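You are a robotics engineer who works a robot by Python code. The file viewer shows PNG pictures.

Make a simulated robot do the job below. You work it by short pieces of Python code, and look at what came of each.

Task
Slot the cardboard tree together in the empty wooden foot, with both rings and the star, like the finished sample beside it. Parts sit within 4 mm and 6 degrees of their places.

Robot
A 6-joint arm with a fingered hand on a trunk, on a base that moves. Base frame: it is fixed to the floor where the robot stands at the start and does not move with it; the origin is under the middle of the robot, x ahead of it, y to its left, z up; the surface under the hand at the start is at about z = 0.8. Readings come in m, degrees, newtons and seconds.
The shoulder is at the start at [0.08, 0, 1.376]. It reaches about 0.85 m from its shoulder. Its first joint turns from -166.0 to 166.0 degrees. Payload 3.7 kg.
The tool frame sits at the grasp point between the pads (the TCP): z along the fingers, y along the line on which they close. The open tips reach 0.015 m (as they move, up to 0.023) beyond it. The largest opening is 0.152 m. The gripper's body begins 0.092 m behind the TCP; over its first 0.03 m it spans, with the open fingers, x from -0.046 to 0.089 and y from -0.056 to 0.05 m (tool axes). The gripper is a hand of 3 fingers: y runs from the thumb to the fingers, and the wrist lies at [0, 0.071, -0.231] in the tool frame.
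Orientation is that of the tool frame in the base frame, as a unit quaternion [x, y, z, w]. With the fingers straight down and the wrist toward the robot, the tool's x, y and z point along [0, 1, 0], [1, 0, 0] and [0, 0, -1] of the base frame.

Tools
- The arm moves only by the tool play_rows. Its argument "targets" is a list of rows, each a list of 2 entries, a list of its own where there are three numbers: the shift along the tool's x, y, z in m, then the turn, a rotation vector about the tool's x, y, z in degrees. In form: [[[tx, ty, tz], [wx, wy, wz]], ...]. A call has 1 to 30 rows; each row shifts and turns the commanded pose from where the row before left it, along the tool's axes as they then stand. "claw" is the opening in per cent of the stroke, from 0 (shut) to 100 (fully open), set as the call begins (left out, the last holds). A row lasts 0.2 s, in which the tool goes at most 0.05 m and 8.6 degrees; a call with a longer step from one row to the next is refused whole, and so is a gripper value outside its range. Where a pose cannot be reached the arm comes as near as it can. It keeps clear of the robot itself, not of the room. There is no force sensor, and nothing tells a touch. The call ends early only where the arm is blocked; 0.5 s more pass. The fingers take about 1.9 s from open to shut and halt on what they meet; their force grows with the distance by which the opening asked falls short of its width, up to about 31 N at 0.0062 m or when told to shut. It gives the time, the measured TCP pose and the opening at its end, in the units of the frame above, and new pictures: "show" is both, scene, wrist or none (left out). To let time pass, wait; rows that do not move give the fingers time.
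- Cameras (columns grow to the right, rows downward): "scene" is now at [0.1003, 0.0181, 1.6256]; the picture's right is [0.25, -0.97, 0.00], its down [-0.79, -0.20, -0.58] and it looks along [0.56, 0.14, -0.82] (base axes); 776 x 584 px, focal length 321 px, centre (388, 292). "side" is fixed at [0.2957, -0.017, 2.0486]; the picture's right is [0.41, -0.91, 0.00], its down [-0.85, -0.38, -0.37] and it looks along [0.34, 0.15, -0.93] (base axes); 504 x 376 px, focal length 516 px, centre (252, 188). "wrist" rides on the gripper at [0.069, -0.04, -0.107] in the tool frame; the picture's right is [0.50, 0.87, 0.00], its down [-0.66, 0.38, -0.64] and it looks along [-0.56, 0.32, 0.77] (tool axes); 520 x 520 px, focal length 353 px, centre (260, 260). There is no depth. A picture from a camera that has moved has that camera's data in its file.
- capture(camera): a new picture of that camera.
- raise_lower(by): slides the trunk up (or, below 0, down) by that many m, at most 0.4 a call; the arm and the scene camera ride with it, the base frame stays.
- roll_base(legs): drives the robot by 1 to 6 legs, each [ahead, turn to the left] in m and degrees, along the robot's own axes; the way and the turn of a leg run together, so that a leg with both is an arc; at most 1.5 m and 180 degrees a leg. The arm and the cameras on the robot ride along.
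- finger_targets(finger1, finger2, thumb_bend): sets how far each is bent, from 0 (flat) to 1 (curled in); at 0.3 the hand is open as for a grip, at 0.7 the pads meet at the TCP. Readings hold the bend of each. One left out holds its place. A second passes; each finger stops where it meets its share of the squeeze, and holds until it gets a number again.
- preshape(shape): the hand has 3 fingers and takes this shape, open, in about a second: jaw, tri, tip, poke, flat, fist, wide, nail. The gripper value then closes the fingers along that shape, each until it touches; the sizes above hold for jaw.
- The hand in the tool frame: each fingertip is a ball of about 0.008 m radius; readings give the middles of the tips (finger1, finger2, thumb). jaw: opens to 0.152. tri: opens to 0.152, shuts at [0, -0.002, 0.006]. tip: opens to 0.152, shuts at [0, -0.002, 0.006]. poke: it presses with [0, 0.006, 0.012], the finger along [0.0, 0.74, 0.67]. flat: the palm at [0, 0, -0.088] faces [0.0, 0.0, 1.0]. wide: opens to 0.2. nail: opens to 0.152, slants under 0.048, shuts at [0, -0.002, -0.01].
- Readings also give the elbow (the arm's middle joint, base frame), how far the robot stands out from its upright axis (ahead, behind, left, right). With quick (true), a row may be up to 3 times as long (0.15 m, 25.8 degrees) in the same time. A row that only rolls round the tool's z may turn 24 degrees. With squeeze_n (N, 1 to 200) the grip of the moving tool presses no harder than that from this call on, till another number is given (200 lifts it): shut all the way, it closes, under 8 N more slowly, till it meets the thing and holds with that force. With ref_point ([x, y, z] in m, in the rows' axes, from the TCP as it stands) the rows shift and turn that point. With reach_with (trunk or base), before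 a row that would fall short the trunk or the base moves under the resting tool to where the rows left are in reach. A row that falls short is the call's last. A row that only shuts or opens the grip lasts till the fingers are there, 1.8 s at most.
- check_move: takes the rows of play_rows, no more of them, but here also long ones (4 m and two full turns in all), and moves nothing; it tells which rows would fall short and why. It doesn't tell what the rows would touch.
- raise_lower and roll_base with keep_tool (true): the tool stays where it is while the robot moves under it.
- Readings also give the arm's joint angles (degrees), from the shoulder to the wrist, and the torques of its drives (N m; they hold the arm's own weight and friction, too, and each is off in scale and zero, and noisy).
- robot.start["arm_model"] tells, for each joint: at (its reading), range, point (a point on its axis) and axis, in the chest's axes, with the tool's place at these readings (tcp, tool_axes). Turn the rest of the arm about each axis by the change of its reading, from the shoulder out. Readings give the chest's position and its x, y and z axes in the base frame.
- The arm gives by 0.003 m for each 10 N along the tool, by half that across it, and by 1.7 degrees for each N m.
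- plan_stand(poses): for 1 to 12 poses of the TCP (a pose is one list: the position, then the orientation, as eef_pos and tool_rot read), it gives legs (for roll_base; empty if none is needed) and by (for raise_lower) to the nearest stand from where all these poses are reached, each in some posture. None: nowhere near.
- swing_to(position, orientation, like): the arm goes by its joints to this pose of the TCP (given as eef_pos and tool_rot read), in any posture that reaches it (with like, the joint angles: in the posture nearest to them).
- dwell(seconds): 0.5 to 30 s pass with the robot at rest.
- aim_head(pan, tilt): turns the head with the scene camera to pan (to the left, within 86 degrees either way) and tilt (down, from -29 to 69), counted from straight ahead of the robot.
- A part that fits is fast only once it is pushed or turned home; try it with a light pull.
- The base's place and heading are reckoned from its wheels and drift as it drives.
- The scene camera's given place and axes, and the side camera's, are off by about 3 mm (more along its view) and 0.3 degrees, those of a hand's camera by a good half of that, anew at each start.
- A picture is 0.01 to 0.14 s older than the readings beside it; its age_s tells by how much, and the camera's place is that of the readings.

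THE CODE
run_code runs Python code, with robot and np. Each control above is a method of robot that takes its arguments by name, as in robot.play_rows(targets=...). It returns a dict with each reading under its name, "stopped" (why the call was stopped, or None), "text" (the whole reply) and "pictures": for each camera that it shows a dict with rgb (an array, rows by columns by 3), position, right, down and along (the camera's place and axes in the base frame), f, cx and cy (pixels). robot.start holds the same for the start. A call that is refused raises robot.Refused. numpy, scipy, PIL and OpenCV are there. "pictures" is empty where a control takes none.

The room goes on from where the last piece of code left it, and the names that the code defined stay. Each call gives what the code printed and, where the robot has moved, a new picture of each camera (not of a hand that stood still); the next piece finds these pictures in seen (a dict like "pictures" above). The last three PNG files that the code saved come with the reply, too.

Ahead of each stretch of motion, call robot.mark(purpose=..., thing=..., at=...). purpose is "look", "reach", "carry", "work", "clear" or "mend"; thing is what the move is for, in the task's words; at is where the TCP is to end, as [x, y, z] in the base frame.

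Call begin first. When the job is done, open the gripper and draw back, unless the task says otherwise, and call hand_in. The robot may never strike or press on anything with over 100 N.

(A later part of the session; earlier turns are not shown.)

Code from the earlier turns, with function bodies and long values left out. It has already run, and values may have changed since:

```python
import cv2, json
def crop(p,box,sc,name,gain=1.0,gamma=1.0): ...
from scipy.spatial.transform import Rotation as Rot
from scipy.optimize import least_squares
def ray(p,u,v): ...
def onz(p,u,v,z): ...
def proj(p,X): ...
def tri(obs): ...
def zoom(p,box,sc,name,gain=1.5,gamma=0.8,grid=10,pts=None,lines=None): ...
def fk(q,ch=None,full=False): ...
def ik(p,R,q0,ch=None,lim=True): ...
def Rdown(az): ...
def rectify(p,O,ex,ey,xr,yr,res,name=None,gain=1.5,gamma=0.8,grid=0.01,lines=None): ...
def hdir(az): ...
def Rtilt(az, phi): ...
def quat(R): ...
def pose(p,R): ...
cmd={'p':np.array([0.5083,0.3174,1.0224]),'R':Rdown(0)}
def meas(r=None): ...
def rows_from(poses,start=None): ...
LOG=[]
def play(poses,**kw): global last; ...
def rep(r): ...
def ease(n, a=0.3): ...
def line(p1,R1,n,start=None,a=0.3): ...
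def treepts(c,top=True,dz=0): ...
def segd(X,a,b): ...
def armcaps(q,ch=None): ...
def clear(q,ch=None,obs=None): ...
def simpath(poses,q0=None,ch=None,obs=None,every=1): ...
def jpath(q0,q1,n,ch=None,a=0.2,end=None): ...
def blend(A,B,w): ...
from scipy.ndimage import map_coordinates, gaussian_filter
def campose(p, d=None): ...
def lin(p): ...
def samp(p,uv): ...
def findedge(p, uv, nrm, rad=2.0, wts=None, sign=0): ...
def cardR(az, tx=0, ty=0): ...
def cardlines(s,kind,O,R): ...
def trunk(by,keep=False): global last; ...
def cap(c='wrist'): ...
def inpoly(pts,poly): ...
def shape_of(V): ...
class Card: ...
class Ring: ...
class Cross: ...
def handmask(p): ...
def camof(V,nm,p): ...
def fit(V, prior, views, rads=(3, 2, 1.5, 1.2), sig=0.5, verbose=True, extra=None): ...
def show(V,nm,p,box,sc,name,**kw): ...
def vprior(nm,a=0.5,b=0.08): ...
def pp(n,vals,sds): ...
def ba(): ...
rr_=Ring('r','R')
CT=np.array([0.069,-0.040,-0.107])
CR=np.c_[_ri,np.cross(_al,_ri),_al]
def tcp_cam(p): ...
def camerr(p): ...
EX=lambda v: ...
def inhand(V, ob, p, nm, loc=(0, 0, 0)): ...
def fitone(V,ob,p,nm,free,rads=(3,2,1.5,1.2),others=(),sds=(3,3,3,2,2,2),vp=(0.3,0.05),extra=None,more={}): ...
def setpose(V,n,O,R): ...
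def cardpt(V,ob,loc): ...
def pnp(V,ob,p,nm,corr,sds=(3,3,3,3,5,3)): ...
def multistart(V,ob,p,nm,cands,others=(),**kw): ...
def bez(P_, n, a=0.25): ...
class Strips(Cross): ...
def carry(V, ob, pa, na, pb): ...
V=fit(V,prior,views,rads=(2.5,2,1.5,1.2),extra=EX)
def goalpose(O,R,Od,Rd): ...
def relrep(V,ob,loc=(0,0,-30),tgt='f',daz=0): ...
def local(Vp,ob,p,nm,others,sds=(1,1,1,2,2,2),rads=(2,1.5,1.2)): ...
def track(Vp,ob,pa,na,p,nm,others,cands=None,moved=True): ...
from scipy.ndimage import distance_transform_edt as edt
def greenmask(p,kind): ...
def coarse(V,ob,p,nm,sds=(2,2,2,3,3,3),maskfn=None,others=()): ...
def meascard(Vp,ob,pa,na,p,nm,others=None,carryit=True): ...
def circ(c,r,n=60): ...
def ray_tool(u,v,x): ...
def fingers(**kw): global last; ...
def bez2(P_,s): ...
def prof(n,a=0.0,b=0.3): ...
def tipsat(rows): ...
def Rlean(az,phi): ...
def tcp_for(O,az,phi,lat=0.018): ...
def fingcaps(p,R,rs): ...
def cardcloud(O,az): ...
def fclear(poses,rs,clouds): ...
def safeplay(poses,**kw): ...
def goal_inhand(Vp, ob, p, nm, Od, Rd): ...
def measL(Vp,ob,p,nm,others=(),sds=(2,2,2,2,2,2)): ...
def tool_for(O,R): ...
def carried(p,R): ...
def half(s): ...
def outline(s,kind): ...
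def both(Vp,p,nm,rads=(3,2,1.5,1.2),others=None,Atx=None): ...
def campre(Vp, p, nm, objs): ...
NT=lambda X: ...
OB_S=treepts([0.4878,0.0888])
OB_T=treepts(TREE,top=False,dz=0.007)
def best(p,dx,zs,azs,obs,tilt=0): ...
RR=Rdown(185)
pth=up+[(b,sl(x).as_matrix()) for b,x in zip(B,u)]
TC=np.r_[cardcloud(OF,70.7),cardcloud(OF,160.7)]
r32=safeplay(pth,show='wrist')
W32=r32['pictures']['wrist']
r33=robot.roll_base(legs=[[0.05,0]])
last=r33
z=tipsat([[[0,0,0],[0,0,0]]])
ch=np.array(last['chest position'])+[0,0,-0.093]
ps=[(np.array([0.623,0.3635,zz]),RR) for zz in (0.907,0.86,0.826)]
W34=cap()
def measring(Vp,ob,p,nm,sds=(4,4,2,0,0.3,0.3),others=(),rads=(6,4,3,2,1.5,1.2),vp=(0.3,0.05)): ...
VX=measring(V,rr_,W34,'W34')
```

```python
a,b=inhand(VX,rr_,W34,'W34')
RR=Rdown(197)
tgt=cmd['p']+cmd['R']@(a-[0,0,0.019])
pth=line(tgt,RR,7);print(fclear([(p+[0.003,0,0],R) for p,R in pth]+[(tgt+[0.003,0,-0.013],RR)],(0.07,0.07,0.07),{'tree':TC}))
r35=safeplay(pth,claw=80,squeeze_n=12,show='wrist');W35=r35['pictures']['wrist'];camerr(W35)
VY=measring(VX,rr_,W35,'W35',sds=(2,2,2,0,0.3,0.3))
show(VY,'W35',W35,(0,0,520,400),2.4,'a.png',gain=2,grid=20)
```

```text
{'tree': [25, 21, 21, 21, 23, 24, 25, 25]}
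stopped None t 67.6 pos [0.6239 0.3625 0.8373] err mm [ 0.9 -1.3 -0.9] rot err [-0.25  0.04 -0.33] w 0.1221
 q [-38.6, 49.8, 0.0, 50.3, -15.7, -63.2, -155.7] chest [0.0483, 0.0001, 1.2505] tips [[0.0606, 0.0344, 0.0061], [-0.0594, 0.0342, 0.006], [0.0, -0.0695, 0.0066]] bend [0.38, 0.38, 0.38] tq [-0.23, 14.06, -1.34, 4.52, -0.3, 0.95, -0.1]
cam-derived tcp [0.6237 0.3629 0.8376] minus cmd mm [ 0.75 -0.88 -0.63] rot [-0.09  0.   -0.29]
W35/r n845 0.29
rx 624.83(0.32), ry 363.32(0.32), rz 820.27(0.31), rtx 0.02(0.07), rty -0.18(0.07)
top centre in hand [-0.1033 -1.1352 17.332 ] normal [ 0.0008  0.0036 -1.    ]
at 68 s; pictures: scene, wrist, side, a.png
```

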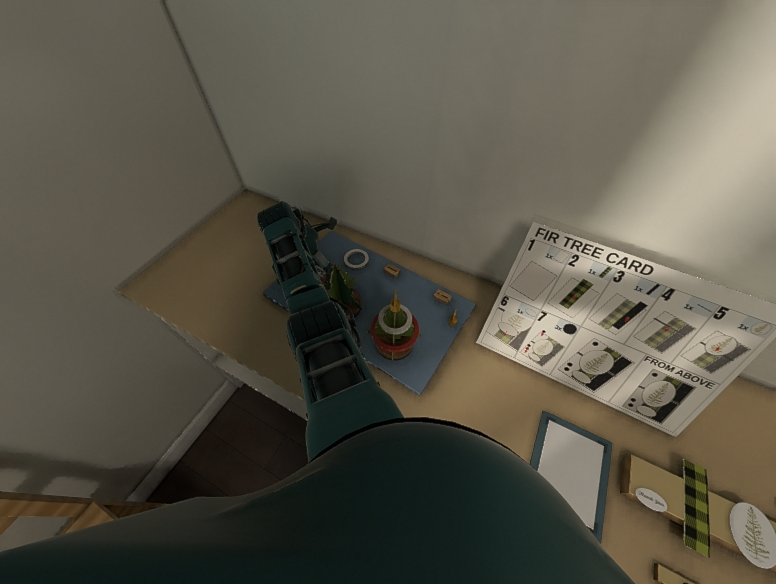

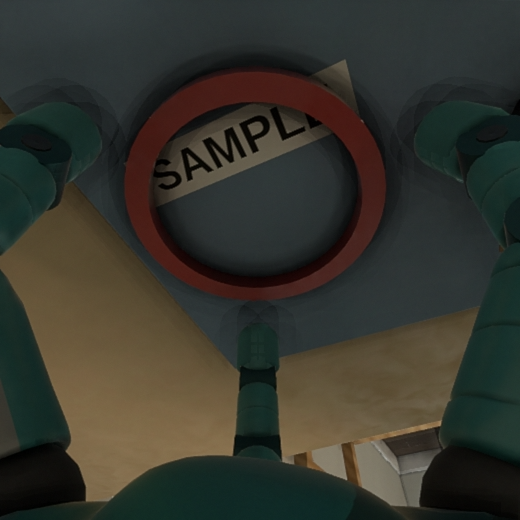

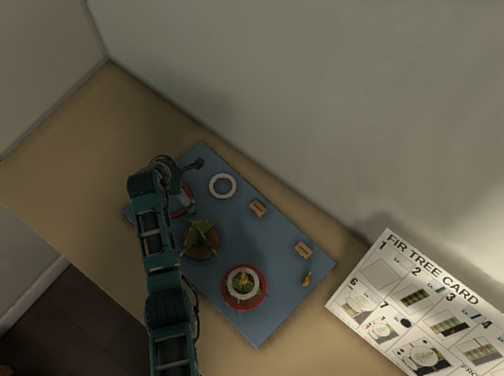

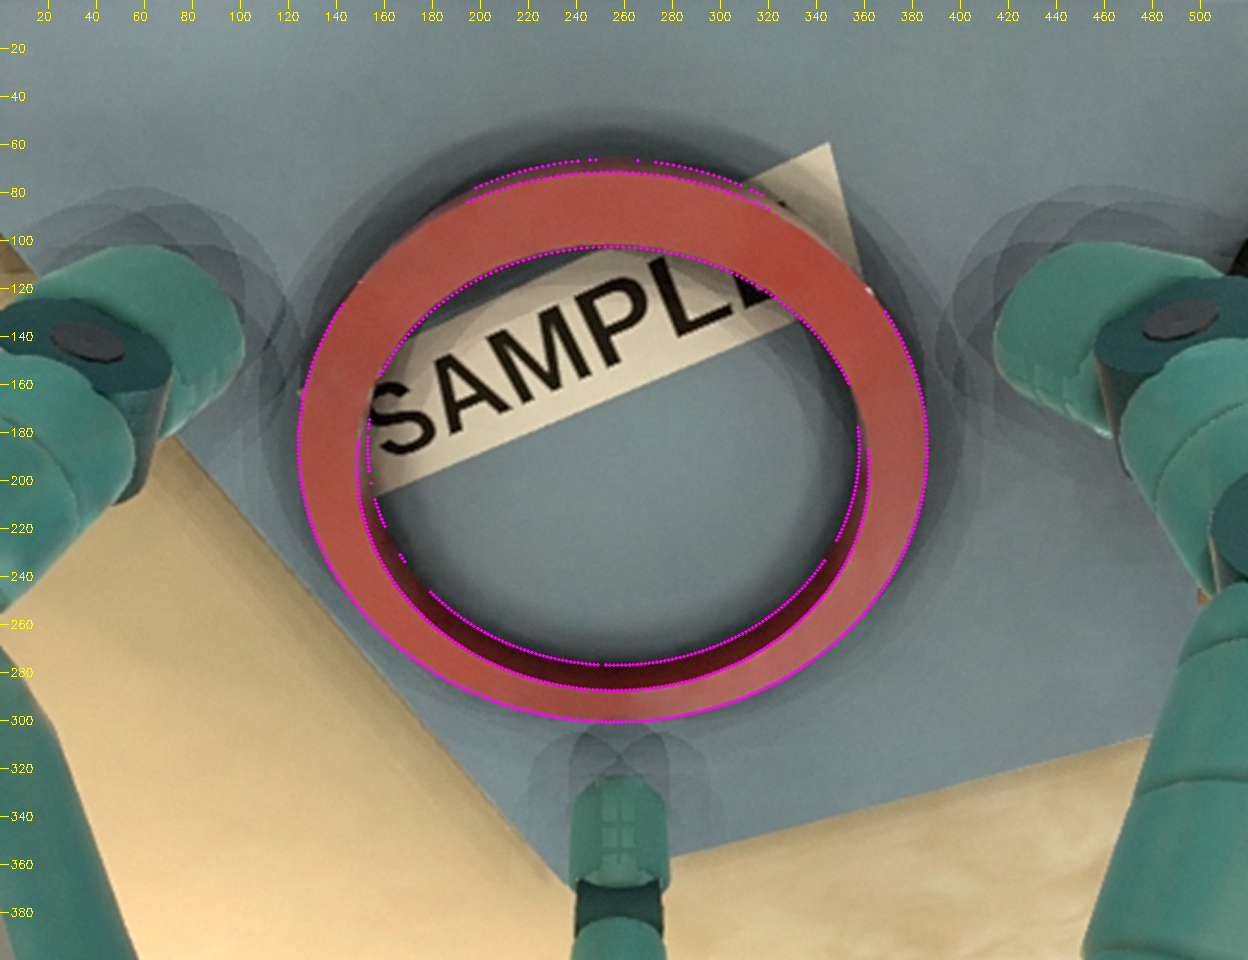

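```python
a,b=inhand(VY,rr_,W35,'W35')
tgt=cmd['p']+cmd['R']@(a-[0,0,0.0062])
r36=safeplay(line(tgt,cmd['R'],3),show='wrist');W36=r36['pictures']['wrist'];camerr(W36)
VZ=measring(VY,rr_,W36,'W36',sds=(2,2,2,0,0.3,0.3))
a,b=inhand(VZ,rr_,W36,'W36')
if a[2]<0.0078 and np.hypot(*a[:2])<0.003:
    r37=play([(cmd['p'],cmd['R'])],claw=55,squeeze_n=7.5,show='wrist');W37=r37['pictures']['wrist'];camerr(W37)
    VZ2=measring(VZ,rr_,W37,'W37',sds=(2,2,2,0,2,2))
    show(VZ2,'W37',W37,(0,0,520,400),2.4,'a.png',gain=2,grid=20)
```

```text
stopped None t 68.5 pos [0.6261 0.3621 0.8265] err mm [ 2.  -2.1 -0.6] rot err [-0.    0.   -0.33] w 0.1221
 q [-38.5, 50.0, 0.0, 47.5, -16.0, -60.6, -154.9] chest [0.0482, -0.0001, 1.2505] tips [[0.0606, 0.0344, 0.0061], [-0.0599, 0.0349, 0.0062], [0.0, -0.0695, 0.0066]] bend [0.38, 0.38, 0.38] tq [0.24, 13.03, -0.92, 3.97, -0.32, 0.9, 0.01]
cam-derived tcp [0.6259 0.3632 0.8277] minus cmd mm [ 1.82 -1.01  0.58] rot [-0.05 -0.05 -0.32]
W36/r n911 0.28
rx 625.00(0.32), ry 363.85(0.32), rz 820.72(0.31), rtx -0.06(0.07), rty -0.13(0.07)
top centre in hand [-0.8682  0.6678  6.9656] normal [-0.0006  0.0011 -1.    ]
stopped None t 69.7 pos [0.6256 0.3615 0.8271] err mm [ 1.5 -2.7 -0. ] rot err [-0.    0.   -0.33] w 0.0989
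 q [-38.5, 50.0, 0.0, 47.6, -16.0, -60.7, -154.9] chest [0.0479, -0.0003, 1.2505] tips [[0.0475, 0.0276, 0.0058], [-0.0494, 0.0281, 0.0057], [0.0002, -0.061, 0.0066]] bend [0.45, 0.45, 0.43] tq [0.33, 13.61, -0.6, 4.19, -0.26, 0.76, -0.01]
cam-derived tcp [0.6241 0.3632 0.8268] minus cmd mm [ 0.03 -1.05 -0.29] rot [-0.1   0.02 -0.38]
W37/r n728 0.36
rx 626.14(0.32), ry 364.97(0.32), rz 819.28(0.31), rtx -1.35(0.09), rty -1.35(0.08)
top centre in hand [-1.1518 -2.5202  7.5807] normal [-0.0278  0.0168 -0.9995]
at 70 s; pictures: scene, wrist, side, a.png
```

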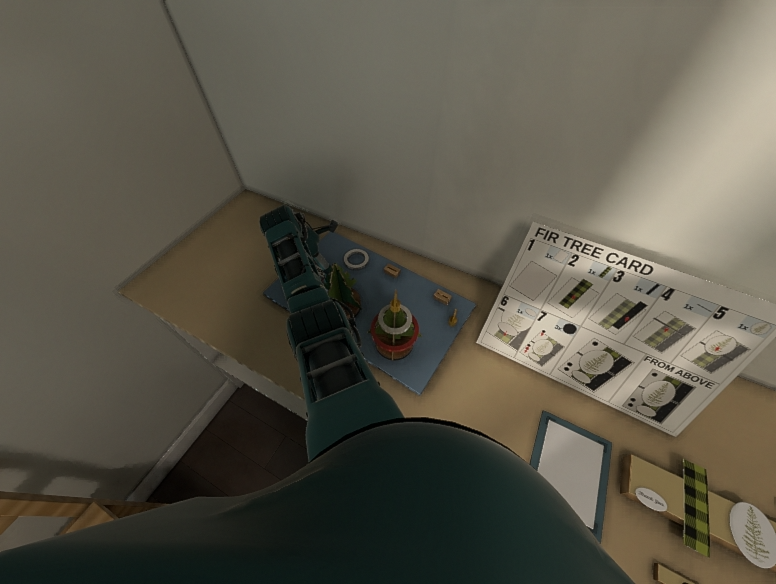

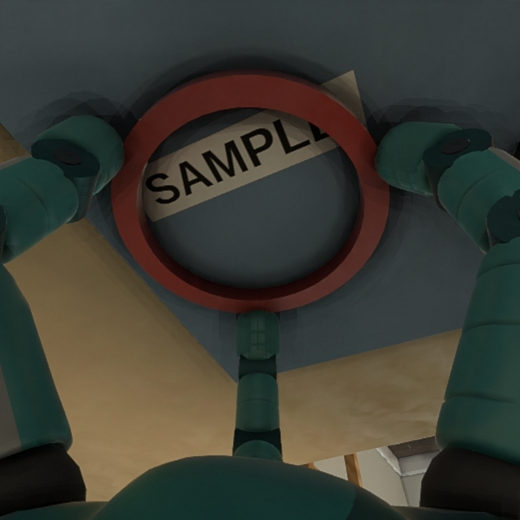

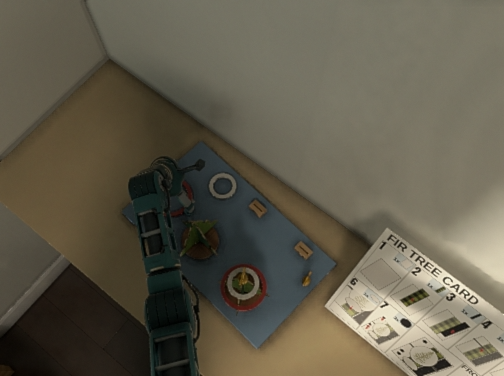

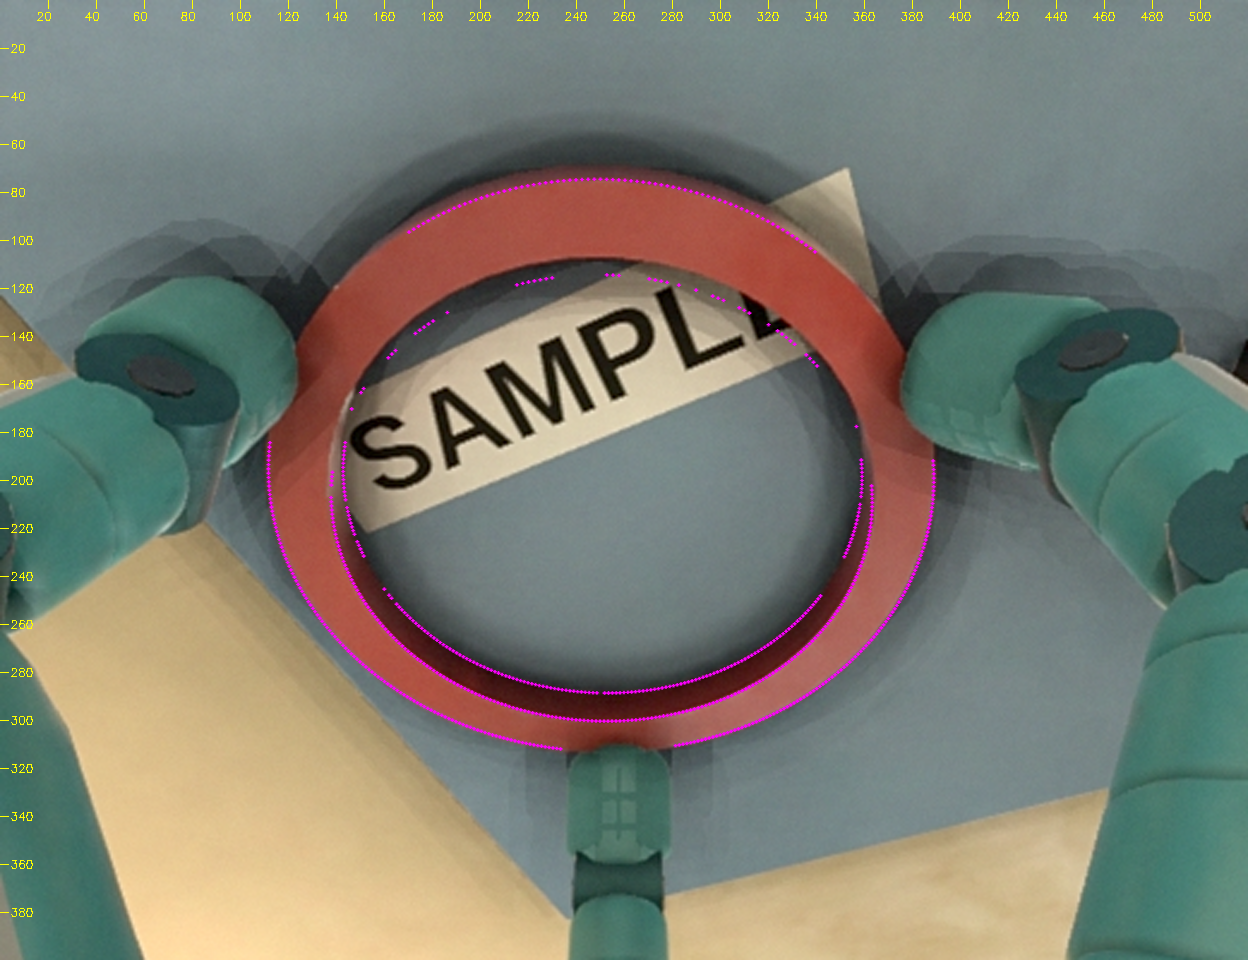

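```python
def ring_coarse(Vp,ob,p,nm,col,sds=(4,4,3,2,2)):
    im=cv2.GaussianBlur(p['rgb'].astype(np.float32),(0,0),0.8)+0.5;r,g,b=im[...,0],im[...,1],im[...,2]
    m=((r>2.0*g)&(r>40)) if col=='red' else None
    if col=='white':
        s=r+g+b;m=(s>np.percentile(s,80))&(r<1.3*b)&(r>0.95*g)
    sdf=(edt(~m)-edt(m)).astype(np.float32);sdf=gaussian_filter(sdf-0.5*np.sign(sdf),1)
    ks=[ob.n+k for k in['x','y','z','tx','ty']];x0=np.array([Vp.get(k,0) for k in ks]);cam=camof(Vp,nm,p);x=x0.copy()
    for c in (8,4,2):
        VV=dict(Vp);VV.update(zip(ks,x));key=ob.keys(VV,cam);uv=proj(cam,ob.pts(VV,key));ui=np.clip(uv.astype(int),0,519)
        ok=(key[2]==0)&(handmask(p)[ui[:,1],ui[:,0]]==0)&(uv.min(1)>3)&(uv.max(1)<516);key=tuple(a[ok] for a in key)
        def f(x):
            VV=dict(Vp);VV.update(zip(ks,x));uv=proj(cam,ob.pts(VV,key))-0.5
            r=map_coordinates(sdf,[uv[:,1],uv[:,0]],order=1,mode='nearest');return np.r_[np.sign(r)*c*np.sqrt(np.log1p((r/c)**2))/3,(x-x0)/sds]
        x=least_squares(f,x,jac=lambda x:np.array([(f(x+e)-f(x-e))/0.1 for e in np.eye(5)*0.05]).T,max_nfev=30).x
    VV=dict(Vp);VV.update(zip(ks,x));print('coarse',x.round(2));return VV
VZ2=measring(ring_coarse(VZ,rr_,W37,'W37','red'),rr_,W37,'W37',sds=(2,2,2,0,2,2),rads=(3,2,1.5,1.2))
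robot.mark(purpose='carry',thing='red ring',at=[0.554,0.241,0.889])
r38=safeplay([(cmd['p']+[0,0,z],cmd['R']) for z in (0.003,0.008,0.014,0.018)],show='wrist');W38=r38['pictures']['wrist'];camerr(W38)
def carryring(Vp,ob,pa,na,pb):
    Vn=carry(Vp,ob,pa,na,pb);O,R=ob.pose(Vp)
    ca=camof(Vp,na,pa);cb=camof(Vp,'none',pb);Ra=np.c_[ca['right'],ca['down'],ca['along']];Rb=np.c_[cb['right'],cb['down'],cb['along']]
    n=(Rb@Ra.T@R)[:,2];Vn[ob.n+'tx']=-np.degrees(n[1]);Vn[ob.n+'ty']=np.degrees(n[0]);return Vn
Va=measring(ring_coarse(carryring(VZ2,rr_,W37,'W37',W38),rr_,W38,'W38','red'),rr_,W38,'W38',sds=(2,2,2,0,2,2),rads=(3,2,1.5,1.2))
show(Va,'W38',W38,(0,0,520,400),2.4,'a.png',gain=2,grid=20)
```

```text
coarse [627.14 364.08 818.12   0.36   0.1 ]
W37/r n844 0.31
rx 627.24(0.32), ry 363.90(0.32), rz 819.39(0.31), rtx -0.14(0.08), rty -0.17(0.08)
top centre in hand [ 0.2031 -3.2319  7.4058] normal [-0.0015  0.0031 -1.    ]
stopped None t 71.0 pos [0.6252 0.3625 0.8463] err mm [ 1.1 -1.7  1.2] rot err [-0.    0.   -0.33] w 0.0817
 q [-38.5, 50.3, 0.0, 50.8, -15.5, -64.0, -156.0] chest [0.0482, -0.0001, 1.2505] tips [[0.0433, 0.0248, 0.0064], [-0.043, 0.0251, 0.0061], [0.0003, -0.0501, 0.0059]] bend [0.49, 0.48, 0.48] tq [-0.07, 13.94, -0.96, 4.9, -0.24, 0.84, -0.05]
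cam-derived tcp [0.6264 0.365  0.8433] minus cmd mm [ 2.31  0.73 -1.78] rot [ 0.03  0.   -0.31]
coarse [634.67 367.1  817.52   0.21  -0.8 ]
W38/r n667 0.27
rx 634.82(0.32), ry 367.01(0.32), rz 818.71(0.31), rtx 0.03(0.09), rty -0.10(0.09)
top centre in hand [ 0.4892 -8.6782 24.5974] normal [-0.0005  0.0018 -1.    ]
at 71 s; pictures: scene, wrist, side, a.png
```

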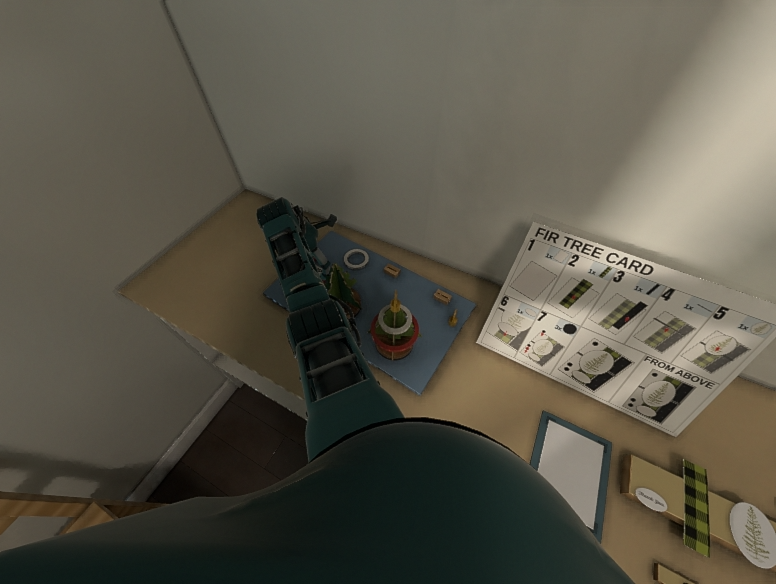

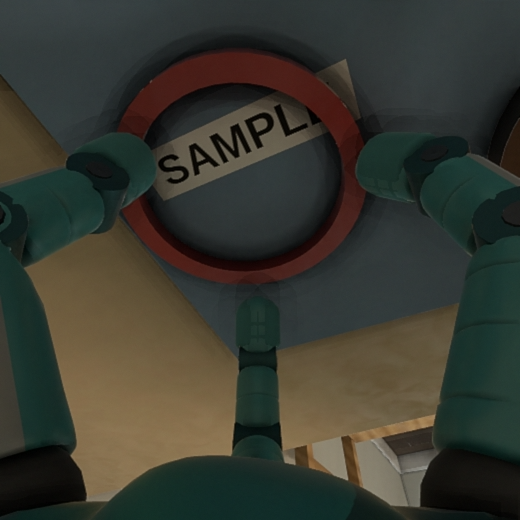

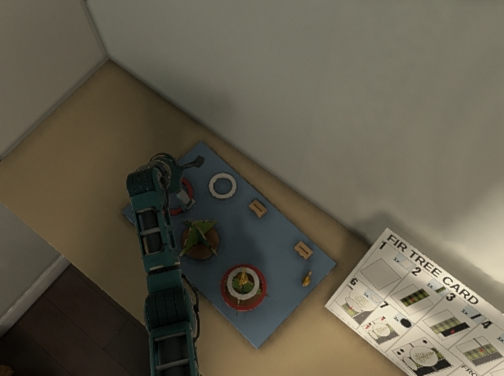

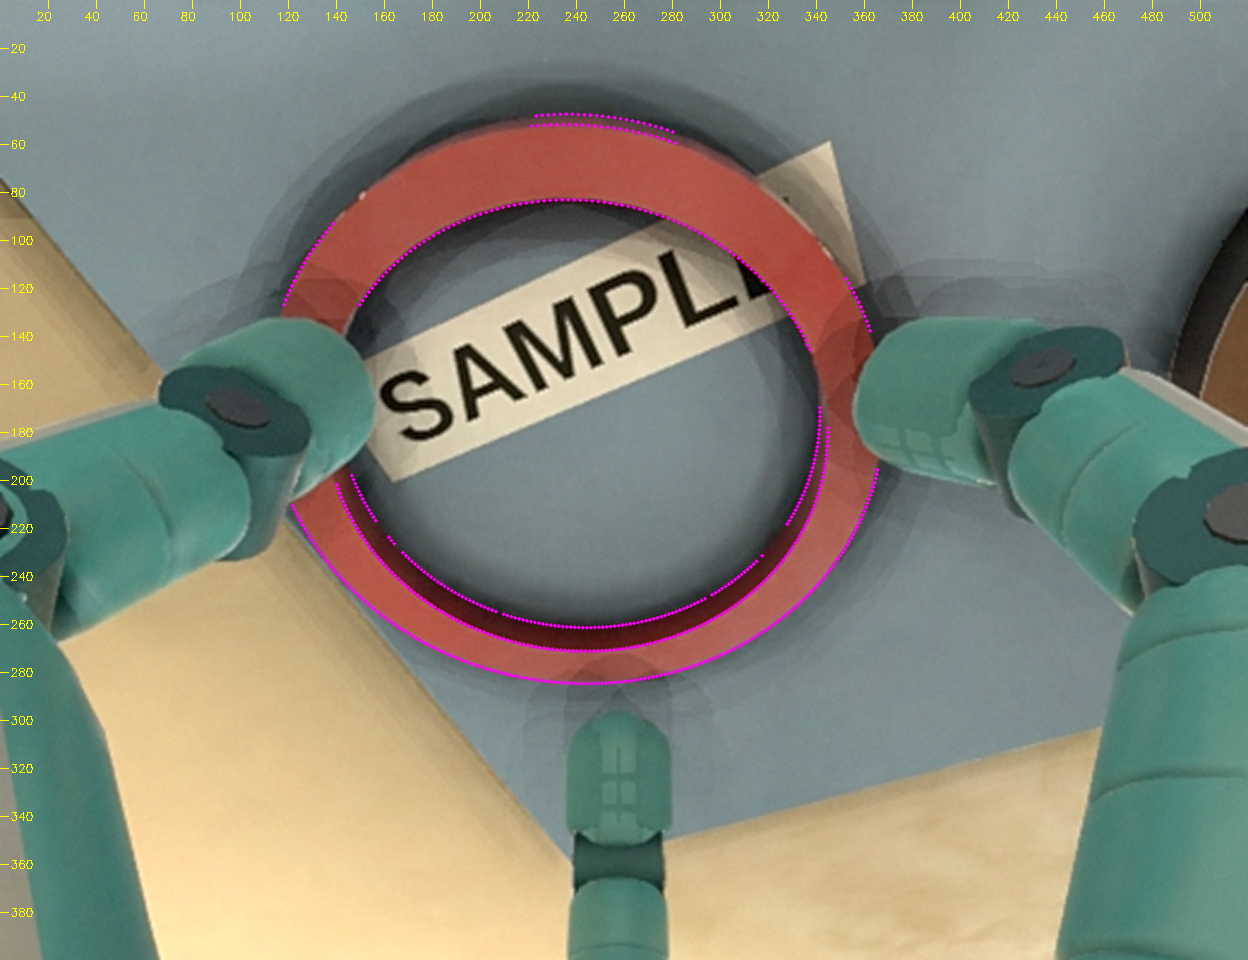

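```python
import inspect
print({k:(np.round(v,4).tolist() if isinstance(v,(list,np.ndarray)) else v) for k,v in last.items() if k not in ('pictures','text')})
print(last['text'])
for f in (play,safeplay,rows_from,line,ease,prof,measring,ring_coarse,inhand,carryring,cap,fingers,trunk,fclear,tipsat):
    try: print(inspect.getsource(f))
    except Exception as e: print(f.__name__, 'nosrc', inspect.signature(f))
from PIL import Image
for c in ('wrist','scene','side'):
    p=cap(c); Image.fromarray(p['rgb']).save(f'/tmp/n_{c}.png')
```

```text
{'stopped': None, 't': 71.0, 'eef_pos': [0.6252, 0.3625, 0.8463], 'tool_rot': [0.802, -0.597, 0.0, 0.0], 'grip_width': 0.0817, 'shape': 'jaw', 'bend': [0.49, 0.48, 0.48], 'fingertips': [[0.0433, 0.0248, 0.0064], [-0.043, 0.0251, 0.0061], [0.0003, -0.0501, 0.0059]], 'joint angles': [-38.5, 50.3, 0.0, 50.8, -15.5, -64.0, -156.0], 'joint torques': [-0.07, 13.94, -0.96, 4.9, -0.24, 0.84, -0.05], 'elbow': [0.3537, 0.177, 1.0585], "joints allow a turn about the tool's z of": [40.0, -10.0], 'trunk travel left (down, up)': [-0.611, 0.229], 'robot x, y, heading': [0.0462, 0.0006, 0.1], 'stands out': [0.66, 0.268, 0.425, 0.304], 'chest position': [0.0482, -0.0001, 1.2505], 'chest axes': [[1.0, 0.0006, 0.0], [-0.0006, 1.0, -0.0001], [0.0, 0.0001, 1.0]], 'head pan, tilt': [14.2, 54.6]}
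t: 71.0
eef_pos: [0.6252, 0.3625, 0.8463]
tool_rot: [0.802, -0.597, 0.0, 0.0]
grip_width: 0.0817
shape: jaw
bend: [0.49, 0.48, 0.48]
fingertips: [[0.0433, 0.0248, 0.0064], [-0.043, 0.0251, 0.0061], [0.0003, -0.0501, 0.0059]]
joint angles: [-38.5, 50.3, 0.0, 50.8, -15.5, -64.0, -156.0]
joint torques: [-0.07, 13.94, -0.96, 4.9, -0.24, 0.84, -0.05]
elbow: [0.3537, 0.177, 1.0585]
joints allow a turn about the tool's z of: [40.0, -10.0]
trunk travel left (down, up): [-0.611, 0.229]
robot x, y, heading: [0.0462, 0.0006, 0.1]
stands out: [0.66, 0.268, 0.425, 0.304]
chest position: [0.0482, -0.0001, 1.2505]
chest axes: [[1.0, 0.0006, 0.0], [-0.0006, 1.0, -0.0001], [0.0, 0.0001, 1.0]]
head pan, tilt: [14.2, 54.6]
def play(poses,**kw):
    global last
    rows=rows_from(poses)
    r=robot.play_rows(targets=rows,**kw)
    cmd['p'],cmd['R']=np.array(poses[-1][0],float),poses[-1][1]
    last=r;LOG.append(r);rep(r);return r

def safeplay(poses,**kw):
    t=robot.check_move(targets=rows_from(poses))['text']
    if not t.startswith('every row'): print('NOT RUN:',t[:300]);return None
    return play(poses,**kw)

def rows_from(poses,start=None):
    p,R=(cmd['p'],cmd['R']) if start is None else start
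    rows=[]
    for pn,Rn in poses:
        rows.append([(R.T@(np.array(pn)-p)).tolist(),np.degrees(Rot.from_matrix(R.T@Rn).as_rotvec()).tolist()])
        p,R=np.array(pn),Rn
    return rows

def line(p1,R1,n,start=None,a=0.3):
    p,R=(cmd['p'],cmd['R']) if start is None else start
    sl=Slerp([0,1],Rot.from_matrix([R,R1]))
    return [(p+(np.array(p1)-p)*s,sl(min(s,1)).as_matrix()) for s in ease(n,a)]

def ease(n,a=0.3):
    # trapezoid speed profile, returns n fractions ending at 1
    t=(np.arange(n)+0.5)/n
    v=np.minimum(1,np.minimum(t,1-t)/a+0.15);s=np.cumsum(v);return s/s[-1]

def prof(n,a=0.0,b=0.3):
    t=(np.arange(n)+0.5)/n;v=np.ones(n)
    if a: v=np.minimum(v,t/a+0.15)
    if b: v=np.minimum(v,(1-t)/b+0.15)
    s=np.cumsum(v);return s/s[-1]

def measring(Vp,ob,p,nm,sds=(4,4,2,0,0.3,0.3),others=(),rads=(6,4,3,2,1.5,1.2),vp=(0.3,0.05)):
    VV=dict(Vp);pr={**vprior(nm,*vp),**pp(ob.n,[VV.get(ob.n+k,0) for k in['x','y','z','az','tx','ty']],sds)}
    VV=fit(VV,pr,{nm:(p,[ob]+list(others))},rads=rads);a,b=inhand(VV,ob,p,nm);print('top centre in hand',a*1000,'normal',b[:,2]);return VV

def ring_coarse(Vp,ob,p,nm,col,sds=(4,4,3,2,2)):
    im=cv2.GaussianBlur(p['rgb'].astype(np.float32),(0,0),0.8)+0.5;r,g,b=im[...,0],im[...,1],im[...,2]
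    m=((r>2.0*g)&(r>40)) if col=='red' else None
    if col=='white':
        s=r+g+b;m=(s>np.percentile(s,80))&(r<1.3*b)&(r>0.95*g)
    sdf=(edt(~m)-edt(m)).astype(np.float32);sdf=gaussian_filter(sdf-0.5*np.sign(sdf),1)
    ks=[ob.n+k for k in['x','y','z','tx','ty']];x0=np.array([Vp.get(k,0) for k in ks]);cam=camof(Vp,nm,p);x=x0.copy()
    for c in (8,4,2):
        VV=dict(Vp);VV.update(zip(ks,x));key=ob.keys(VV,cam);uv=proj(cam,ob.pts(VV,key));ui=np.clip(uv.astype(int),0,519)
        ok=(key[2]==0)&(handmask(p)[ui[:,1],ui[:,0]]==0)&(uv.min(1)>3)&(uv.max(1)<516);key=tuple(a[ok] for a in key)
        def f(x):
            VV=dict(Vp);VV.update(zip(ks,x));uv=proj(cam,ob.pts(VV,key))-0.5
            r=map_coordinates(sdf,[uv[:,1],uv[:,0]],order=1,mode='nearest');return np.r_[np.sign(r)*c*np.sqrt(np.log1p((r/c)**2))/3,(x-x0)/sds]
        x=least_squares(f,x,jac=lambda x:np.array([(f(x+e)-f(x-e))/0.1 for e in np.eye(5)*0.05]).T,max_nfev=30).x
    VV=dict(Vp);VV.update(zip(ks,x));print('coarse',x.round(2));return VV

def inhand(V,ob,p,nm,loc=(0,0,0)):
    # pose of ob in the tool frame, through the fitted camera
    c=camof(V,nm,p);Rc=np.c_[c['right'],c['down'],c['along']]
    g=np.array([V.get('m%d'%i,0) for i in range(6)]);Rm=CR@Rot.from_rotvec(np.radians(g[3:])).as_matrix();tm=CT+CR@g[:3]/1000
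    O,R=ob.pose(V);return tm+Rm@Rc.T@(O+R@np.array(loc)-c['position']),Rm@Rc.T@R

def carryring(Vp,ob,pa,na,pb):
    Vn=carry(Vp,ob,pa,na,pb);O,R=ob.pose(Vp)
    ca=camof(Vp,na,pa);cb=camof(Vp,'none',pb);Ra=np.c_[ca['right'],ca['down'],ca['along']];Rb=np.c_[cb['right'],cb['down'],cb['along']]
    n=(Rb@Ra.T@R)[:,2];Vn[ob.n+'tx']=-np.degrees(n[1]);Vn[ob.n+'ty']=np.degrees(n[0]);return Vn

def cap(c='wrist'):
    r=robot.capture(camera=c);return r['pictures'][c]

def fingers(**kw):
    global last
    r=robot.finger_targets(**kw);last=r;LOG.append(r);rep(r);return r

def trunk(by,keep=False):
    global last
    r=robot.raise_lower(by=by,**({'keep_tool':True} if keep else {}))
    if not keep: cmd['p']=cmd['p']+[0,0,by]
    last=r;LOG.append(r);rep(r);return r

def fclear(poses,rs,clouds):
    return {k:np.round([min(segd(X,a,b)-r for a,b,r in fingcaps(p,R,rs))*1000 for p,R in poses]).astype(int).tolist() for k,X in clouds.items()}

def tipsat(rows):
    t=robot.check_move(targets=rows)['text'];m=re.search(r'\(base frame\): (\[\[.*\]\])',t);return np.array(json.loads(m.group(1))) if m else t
at 71 s; pictures: n_wrist.png, n_scene.png, n_side.png
```

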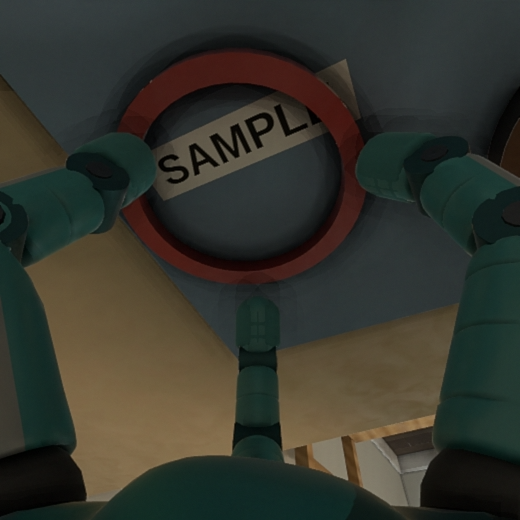

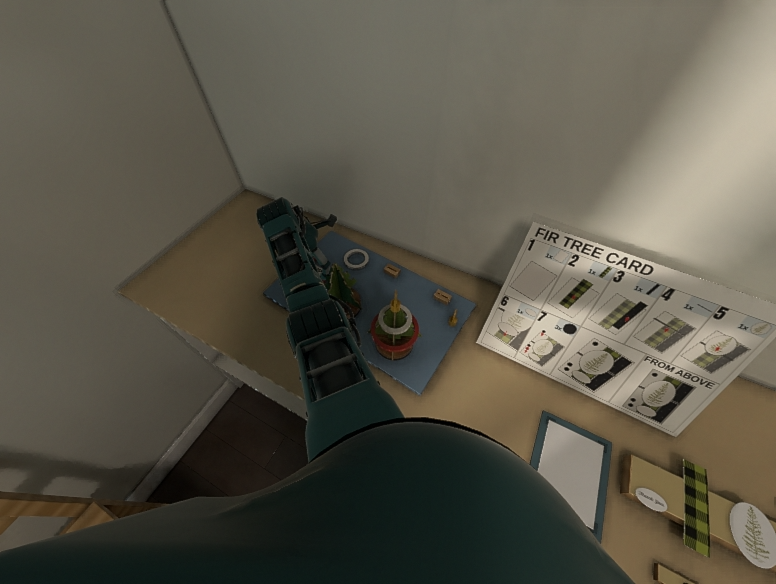

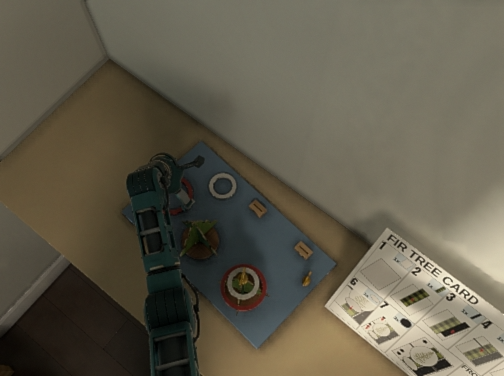

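```python
for r in LOG[-6:]:
    print(r['t'],r['eef_pos'],r['tool_rot'],r['grip_width'],r['bend'],r['fingertips'],r['joint torques'],r['stopped'],list(r['pictures'].keys()))
ims=[r['pictures']['wrist']['rgb'] for r in LOG[-6:] if 'wrist' in r['pictures']]
print(len(ims))
Image.fromarray(np.hstack([cv2.resize(i,None,fx=1.5,fy=1.5) for i in ims[-3:-1]])).save('/tmp/a.png')
print(robot.start['text'][:3000])
print([k for k in robot.start.keys()])
```

```text
64.3 [0.6233, 0.3626, 0.9988] [0.736, -0.677, 0.0, -0.001] 0.108 [0.38, 0.38, 0.37] [[0.0606, 0.0344, 0.0061], [-0.0598, 0.0338, 0.0065], [-0.0003, -0.0724, 0.0061]] [-0.14, 14.47, -1.22, 4.39, -0.42, 0.61, -0.02] None ['scene']
66.0 [0.6239, 0.3606, 0.9078] [0.736, -0.677, 0.001, -0.001] 0.108 [0.38, 0.38, 0.37] [[0.0606, 0.0344, 0.0061], [-0.0598, 0.0338, 0.0065], [-0.0003, -0.0724, 0.0061]] [0.61, 14.1, -0.9, 4.34, -0.48, 0.84, 0.06] None []
67.6 [0.6239, 0.3625, 0.8373] [0.802, -0.597, 0.001, 0.002] 0.1221 [0.38, 0.38, 0.38] [[0.0606, 0.0344, 0.0061], [-0.0594, 0.0342, 0.006], [0.0, -0.0695, 0.0066]] [-0.23, 14.06, -1.34, 4.52, -0.3, 0.95, -0.1] None ['wrist']
68.5 [0.6261, 0.3621, 0.8265] [0.802, -0.597, 0.0, 0.0] 0.1221 [0.38, 0.38, 0.38] [[0.0606, 0.0344, 0.0061], [-0.0599, 0.0349, 0.0062], [0.0, -0.0695, 0.0066]] [0.24, 13.03, -0.92, 3.97, -0.32, 0.9, 0.01] None ['wrist']
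69.7 [0.6256, 0.3615, 0.8271] [0.802, -0.597, 0.0, 0.0] 0.0989 [0.45, 0.45, 0.43] [[0.0475, 0.0276, 0.0058], [-0.0494, 0.0281, 0.0057], [0.0002, -0.061, 0.0066]] [0.33, 13.61, -0.6, 4.19, -0.26, 0.76, -0.01] None ['wrist']
71.0 [0.6252, 0.3625, 0.8463] [0.802, -0.597, 0.0, 0.0] 0.0817 [0.49, 0.48, 0.48] [[0.0433, 0.0248, 0.0064], [-0.043, 0.0251, 0.0061], [0.0003, -0.0501, 0.0059]] [-0.07, 13.94, -0.96, 4.9, -0.24, 0.84, -0.05] None ['wrist']
4
t: 0.0
eef_pos: [0.5081, 0.3175, 1.0219]
tool_rot: [0.707, 0.707, -0.001, 0.001]
grip_width: 0.1519
shape: jaw
bend: [0.3, 0.3, 0.3]
fingertips: [[0.073, 0.0416, 0.0058], [-0.0726, 0.0421, 0.0059], [0.0, -0.0832, 0.006]]
joint angles: [-32.4, 77.3, 0.0, 2.3, 22.1, -113.3, 35.1]
joint torques: [-0.29, 14.96, -1.34, 3.73, 0.55, -0.54, -0.07]
elbow: [0.365, 0.1826, 1.3341]
trunk travel left (down, up): [-0.736, 0.104]
robot x, y, heading: [-0.0018, -0.0012, 0.2]
stands out: [0.641, 0.268, 0.413, 0.304]
chest position: [-0.0005, -0.0001, 1.3761]
chest axes: [[1.0, 0.0, 0.0], [0.0, 1.0, -0.0001], [0.0, 0.0001, 1.0]]
head pan, tilt: [14.2, 54.6]
['stopped', 'text', 't', 'eef_pos', 'tool_rot', 'grip_width', 'shape', 'bend', 'fingertips', 'joint angles', 'joint torques', 'elbow', 'trunk travel left (down, up)', 'robot x, y, heading', 'stands out', 'chest position', 'chest axes', 'head pan, tilt', 'pictures', 'arm_model']
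at 71 s; pictures: a.png
```

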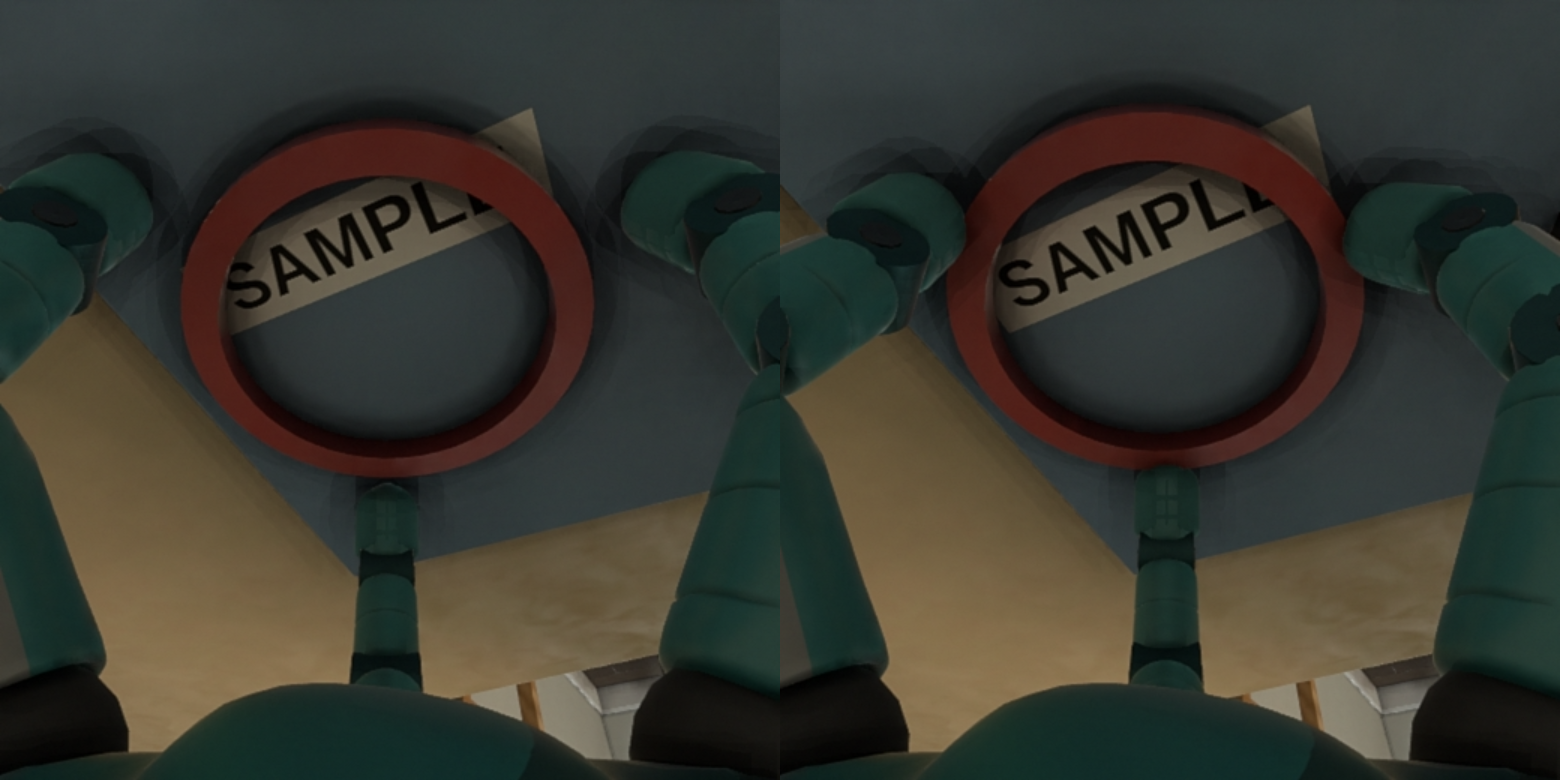

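```python
a,b=inhand(Va,rr_,W38,'W38') if True else None
print(a*1000)
R=cmd['R'];act=np.array(last['eef_pos'])
ringc=act+R@a;print('ring by reading',ringc)
goal=cmd['p']+R@np.array([a[0],a[1],0]);goal[2]=0.8233
print(goal)
p0=cmd['p'].copy()
n=8;s=ease(n,0.3)
poses=[]
for k in range(n):
    u=min(1,(k+1)/4);u=u*u*(3-2*u)
    w=np.clip((k+1-2)/6,0,1);w=w*w*(3-2*w)
    poses.append((np.r_[p0[:2]+(goal[:2]-p0[:2])*u,p0[2]+(goal[2]-p0[2])*w],R))
print(np.round([p for p,_ in poses],4))
print(fclear(poses,(0.068,0.068,0.068),{'TC':TC}))
robot.mark(purpose='mend',thing='red ring',at=goal.tolist())
r=safeplay(poses,claw=78,show='wrist')
W39=r['pictures']['wrist']
print(r['joint torques'],r['fingertips'],np.array(r['eef_pos'])-cmd['p'])
```

```text
[ 0.4892 -8.6782 24.5974]
ring by reading [0.6336 0.3646 0.8217]
[0.6325 0.3663 0.8233]
[[0.6254 0.3646 0.8451]
 [0.6283 0.3653 0.8451]
 [0.6312 0.366  0.8435]
 [0.6325 0.3663 0.8395]
 [0.6325 0.3663 0.8342]
 [0.6325 0.3663 0.829 ]
 [0.6325 0.3663 0.8249]
 [0.6325 0.3663 0.8233]]
{'TC': [25, 28, 31, 31, 31, 31, 31, 31]}
stopped None t 72.7 pos [0.6337 0.3633 0.8278] err mm [ 1.2 -3.   4.5] rot err [-0.    0.   -0.33] w 0.1171
 q [-38.1, 52.8, 0.0, 41.6, -16.2, -57.5, -154.4] chest [0.0474, -0.0008, 1.2509] tips [[0.0594, 0.0339, 0.0059], [-0.0584, 0.0344, 0.0053], [0.0002, -0.068, 0.0062]] bend [0.39, 0.39, 0.39] tq [0.0, 11.33, -1.34, 3.0, -0.15, 0.73, 0.03]
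[0.0, 11.33, -1.34, 3.0, -0.15, 0.73, 0.03] [[0.0594, 0.0339, 0.0059], [-0.0584, 0.0344, 0.0053], [0.0002, -0.068, 0.0062]] [ 0.0012 -0.003   0.0045]
at 73 s; pictures: scene, wrist, side
```

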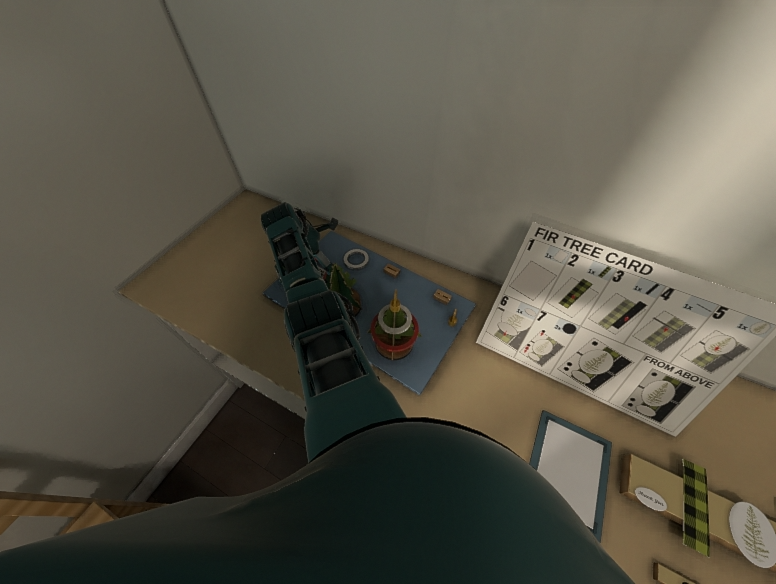

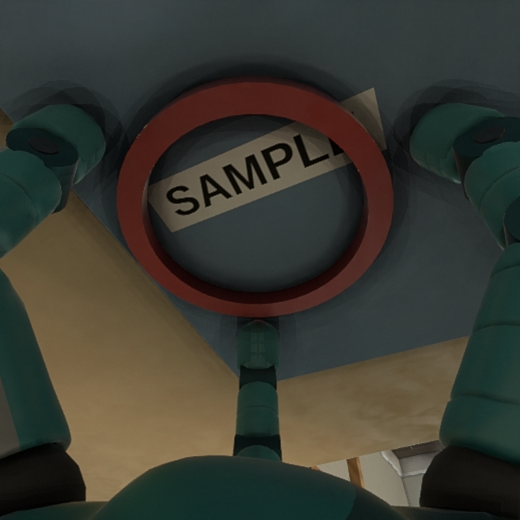

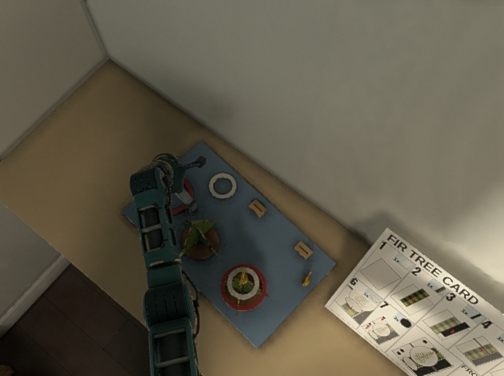

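```python
Vb=ring_coarse(Va,rr_,W39,'W39','red')
Vb=measring(Vb,rr_,W39,'W39')
print({k:round(v,2) for k,v in Vb.items() if k.startswith(rr_.n)})
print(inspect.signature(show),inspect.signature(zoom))
show(Vb,'W39',W39,(0,0,520,420),2.5,'/tmp/a.png') if False else None
im=cv2.resize(W39['rgb'],None,fx=3,fy=3,interpolation=cv2.INTER_CUBIC)
im=np.clip((im/255.)**0.6*300,0,255).astype(np.uint8)
# draw tip balls via camera mount
g=np.array([Vb.get('m%d'%i,0) for i in range(6)]);Rm=CR@Rot.from_rotvec(np.radians(g[3:])).as_matrix();tm=CT+CR@g[:3]/1000
print(g)
def tproj(X):
    c=(np.array(X)-tm)@Rm;return np.c_[260+353*c[:,0]/c[:,2],260+353*c[:,1]/c[:,2]],c[:,2]
uv,d=tproj(last['fingertips'])
for u,dd in zip(uv,d):
    cv2.circle(im,(int(u[0]*3),int(u[1]*3)),int(3*353*0.008/dd),(255,255,0),1)
Image.fromarray(im[150:1300]).save('/tmp/a.png')
```

```text
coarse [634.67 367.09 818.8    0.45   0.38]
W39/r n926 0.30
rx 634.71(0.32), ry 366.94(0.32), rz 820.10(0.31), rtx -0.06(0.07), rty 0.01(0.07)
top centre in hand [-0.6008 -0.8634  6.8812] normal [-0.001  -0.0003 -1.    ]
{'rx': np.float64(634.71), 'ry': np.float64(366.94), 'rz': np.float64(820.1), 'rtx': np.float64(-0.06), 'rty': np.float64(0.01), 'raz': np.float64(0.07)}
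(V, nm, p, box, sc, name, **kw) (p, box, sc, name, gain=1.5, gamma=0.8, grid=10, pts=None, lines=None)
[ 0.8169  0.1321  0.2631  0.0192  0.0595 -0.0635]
at 73 s; pictures: a.png
```

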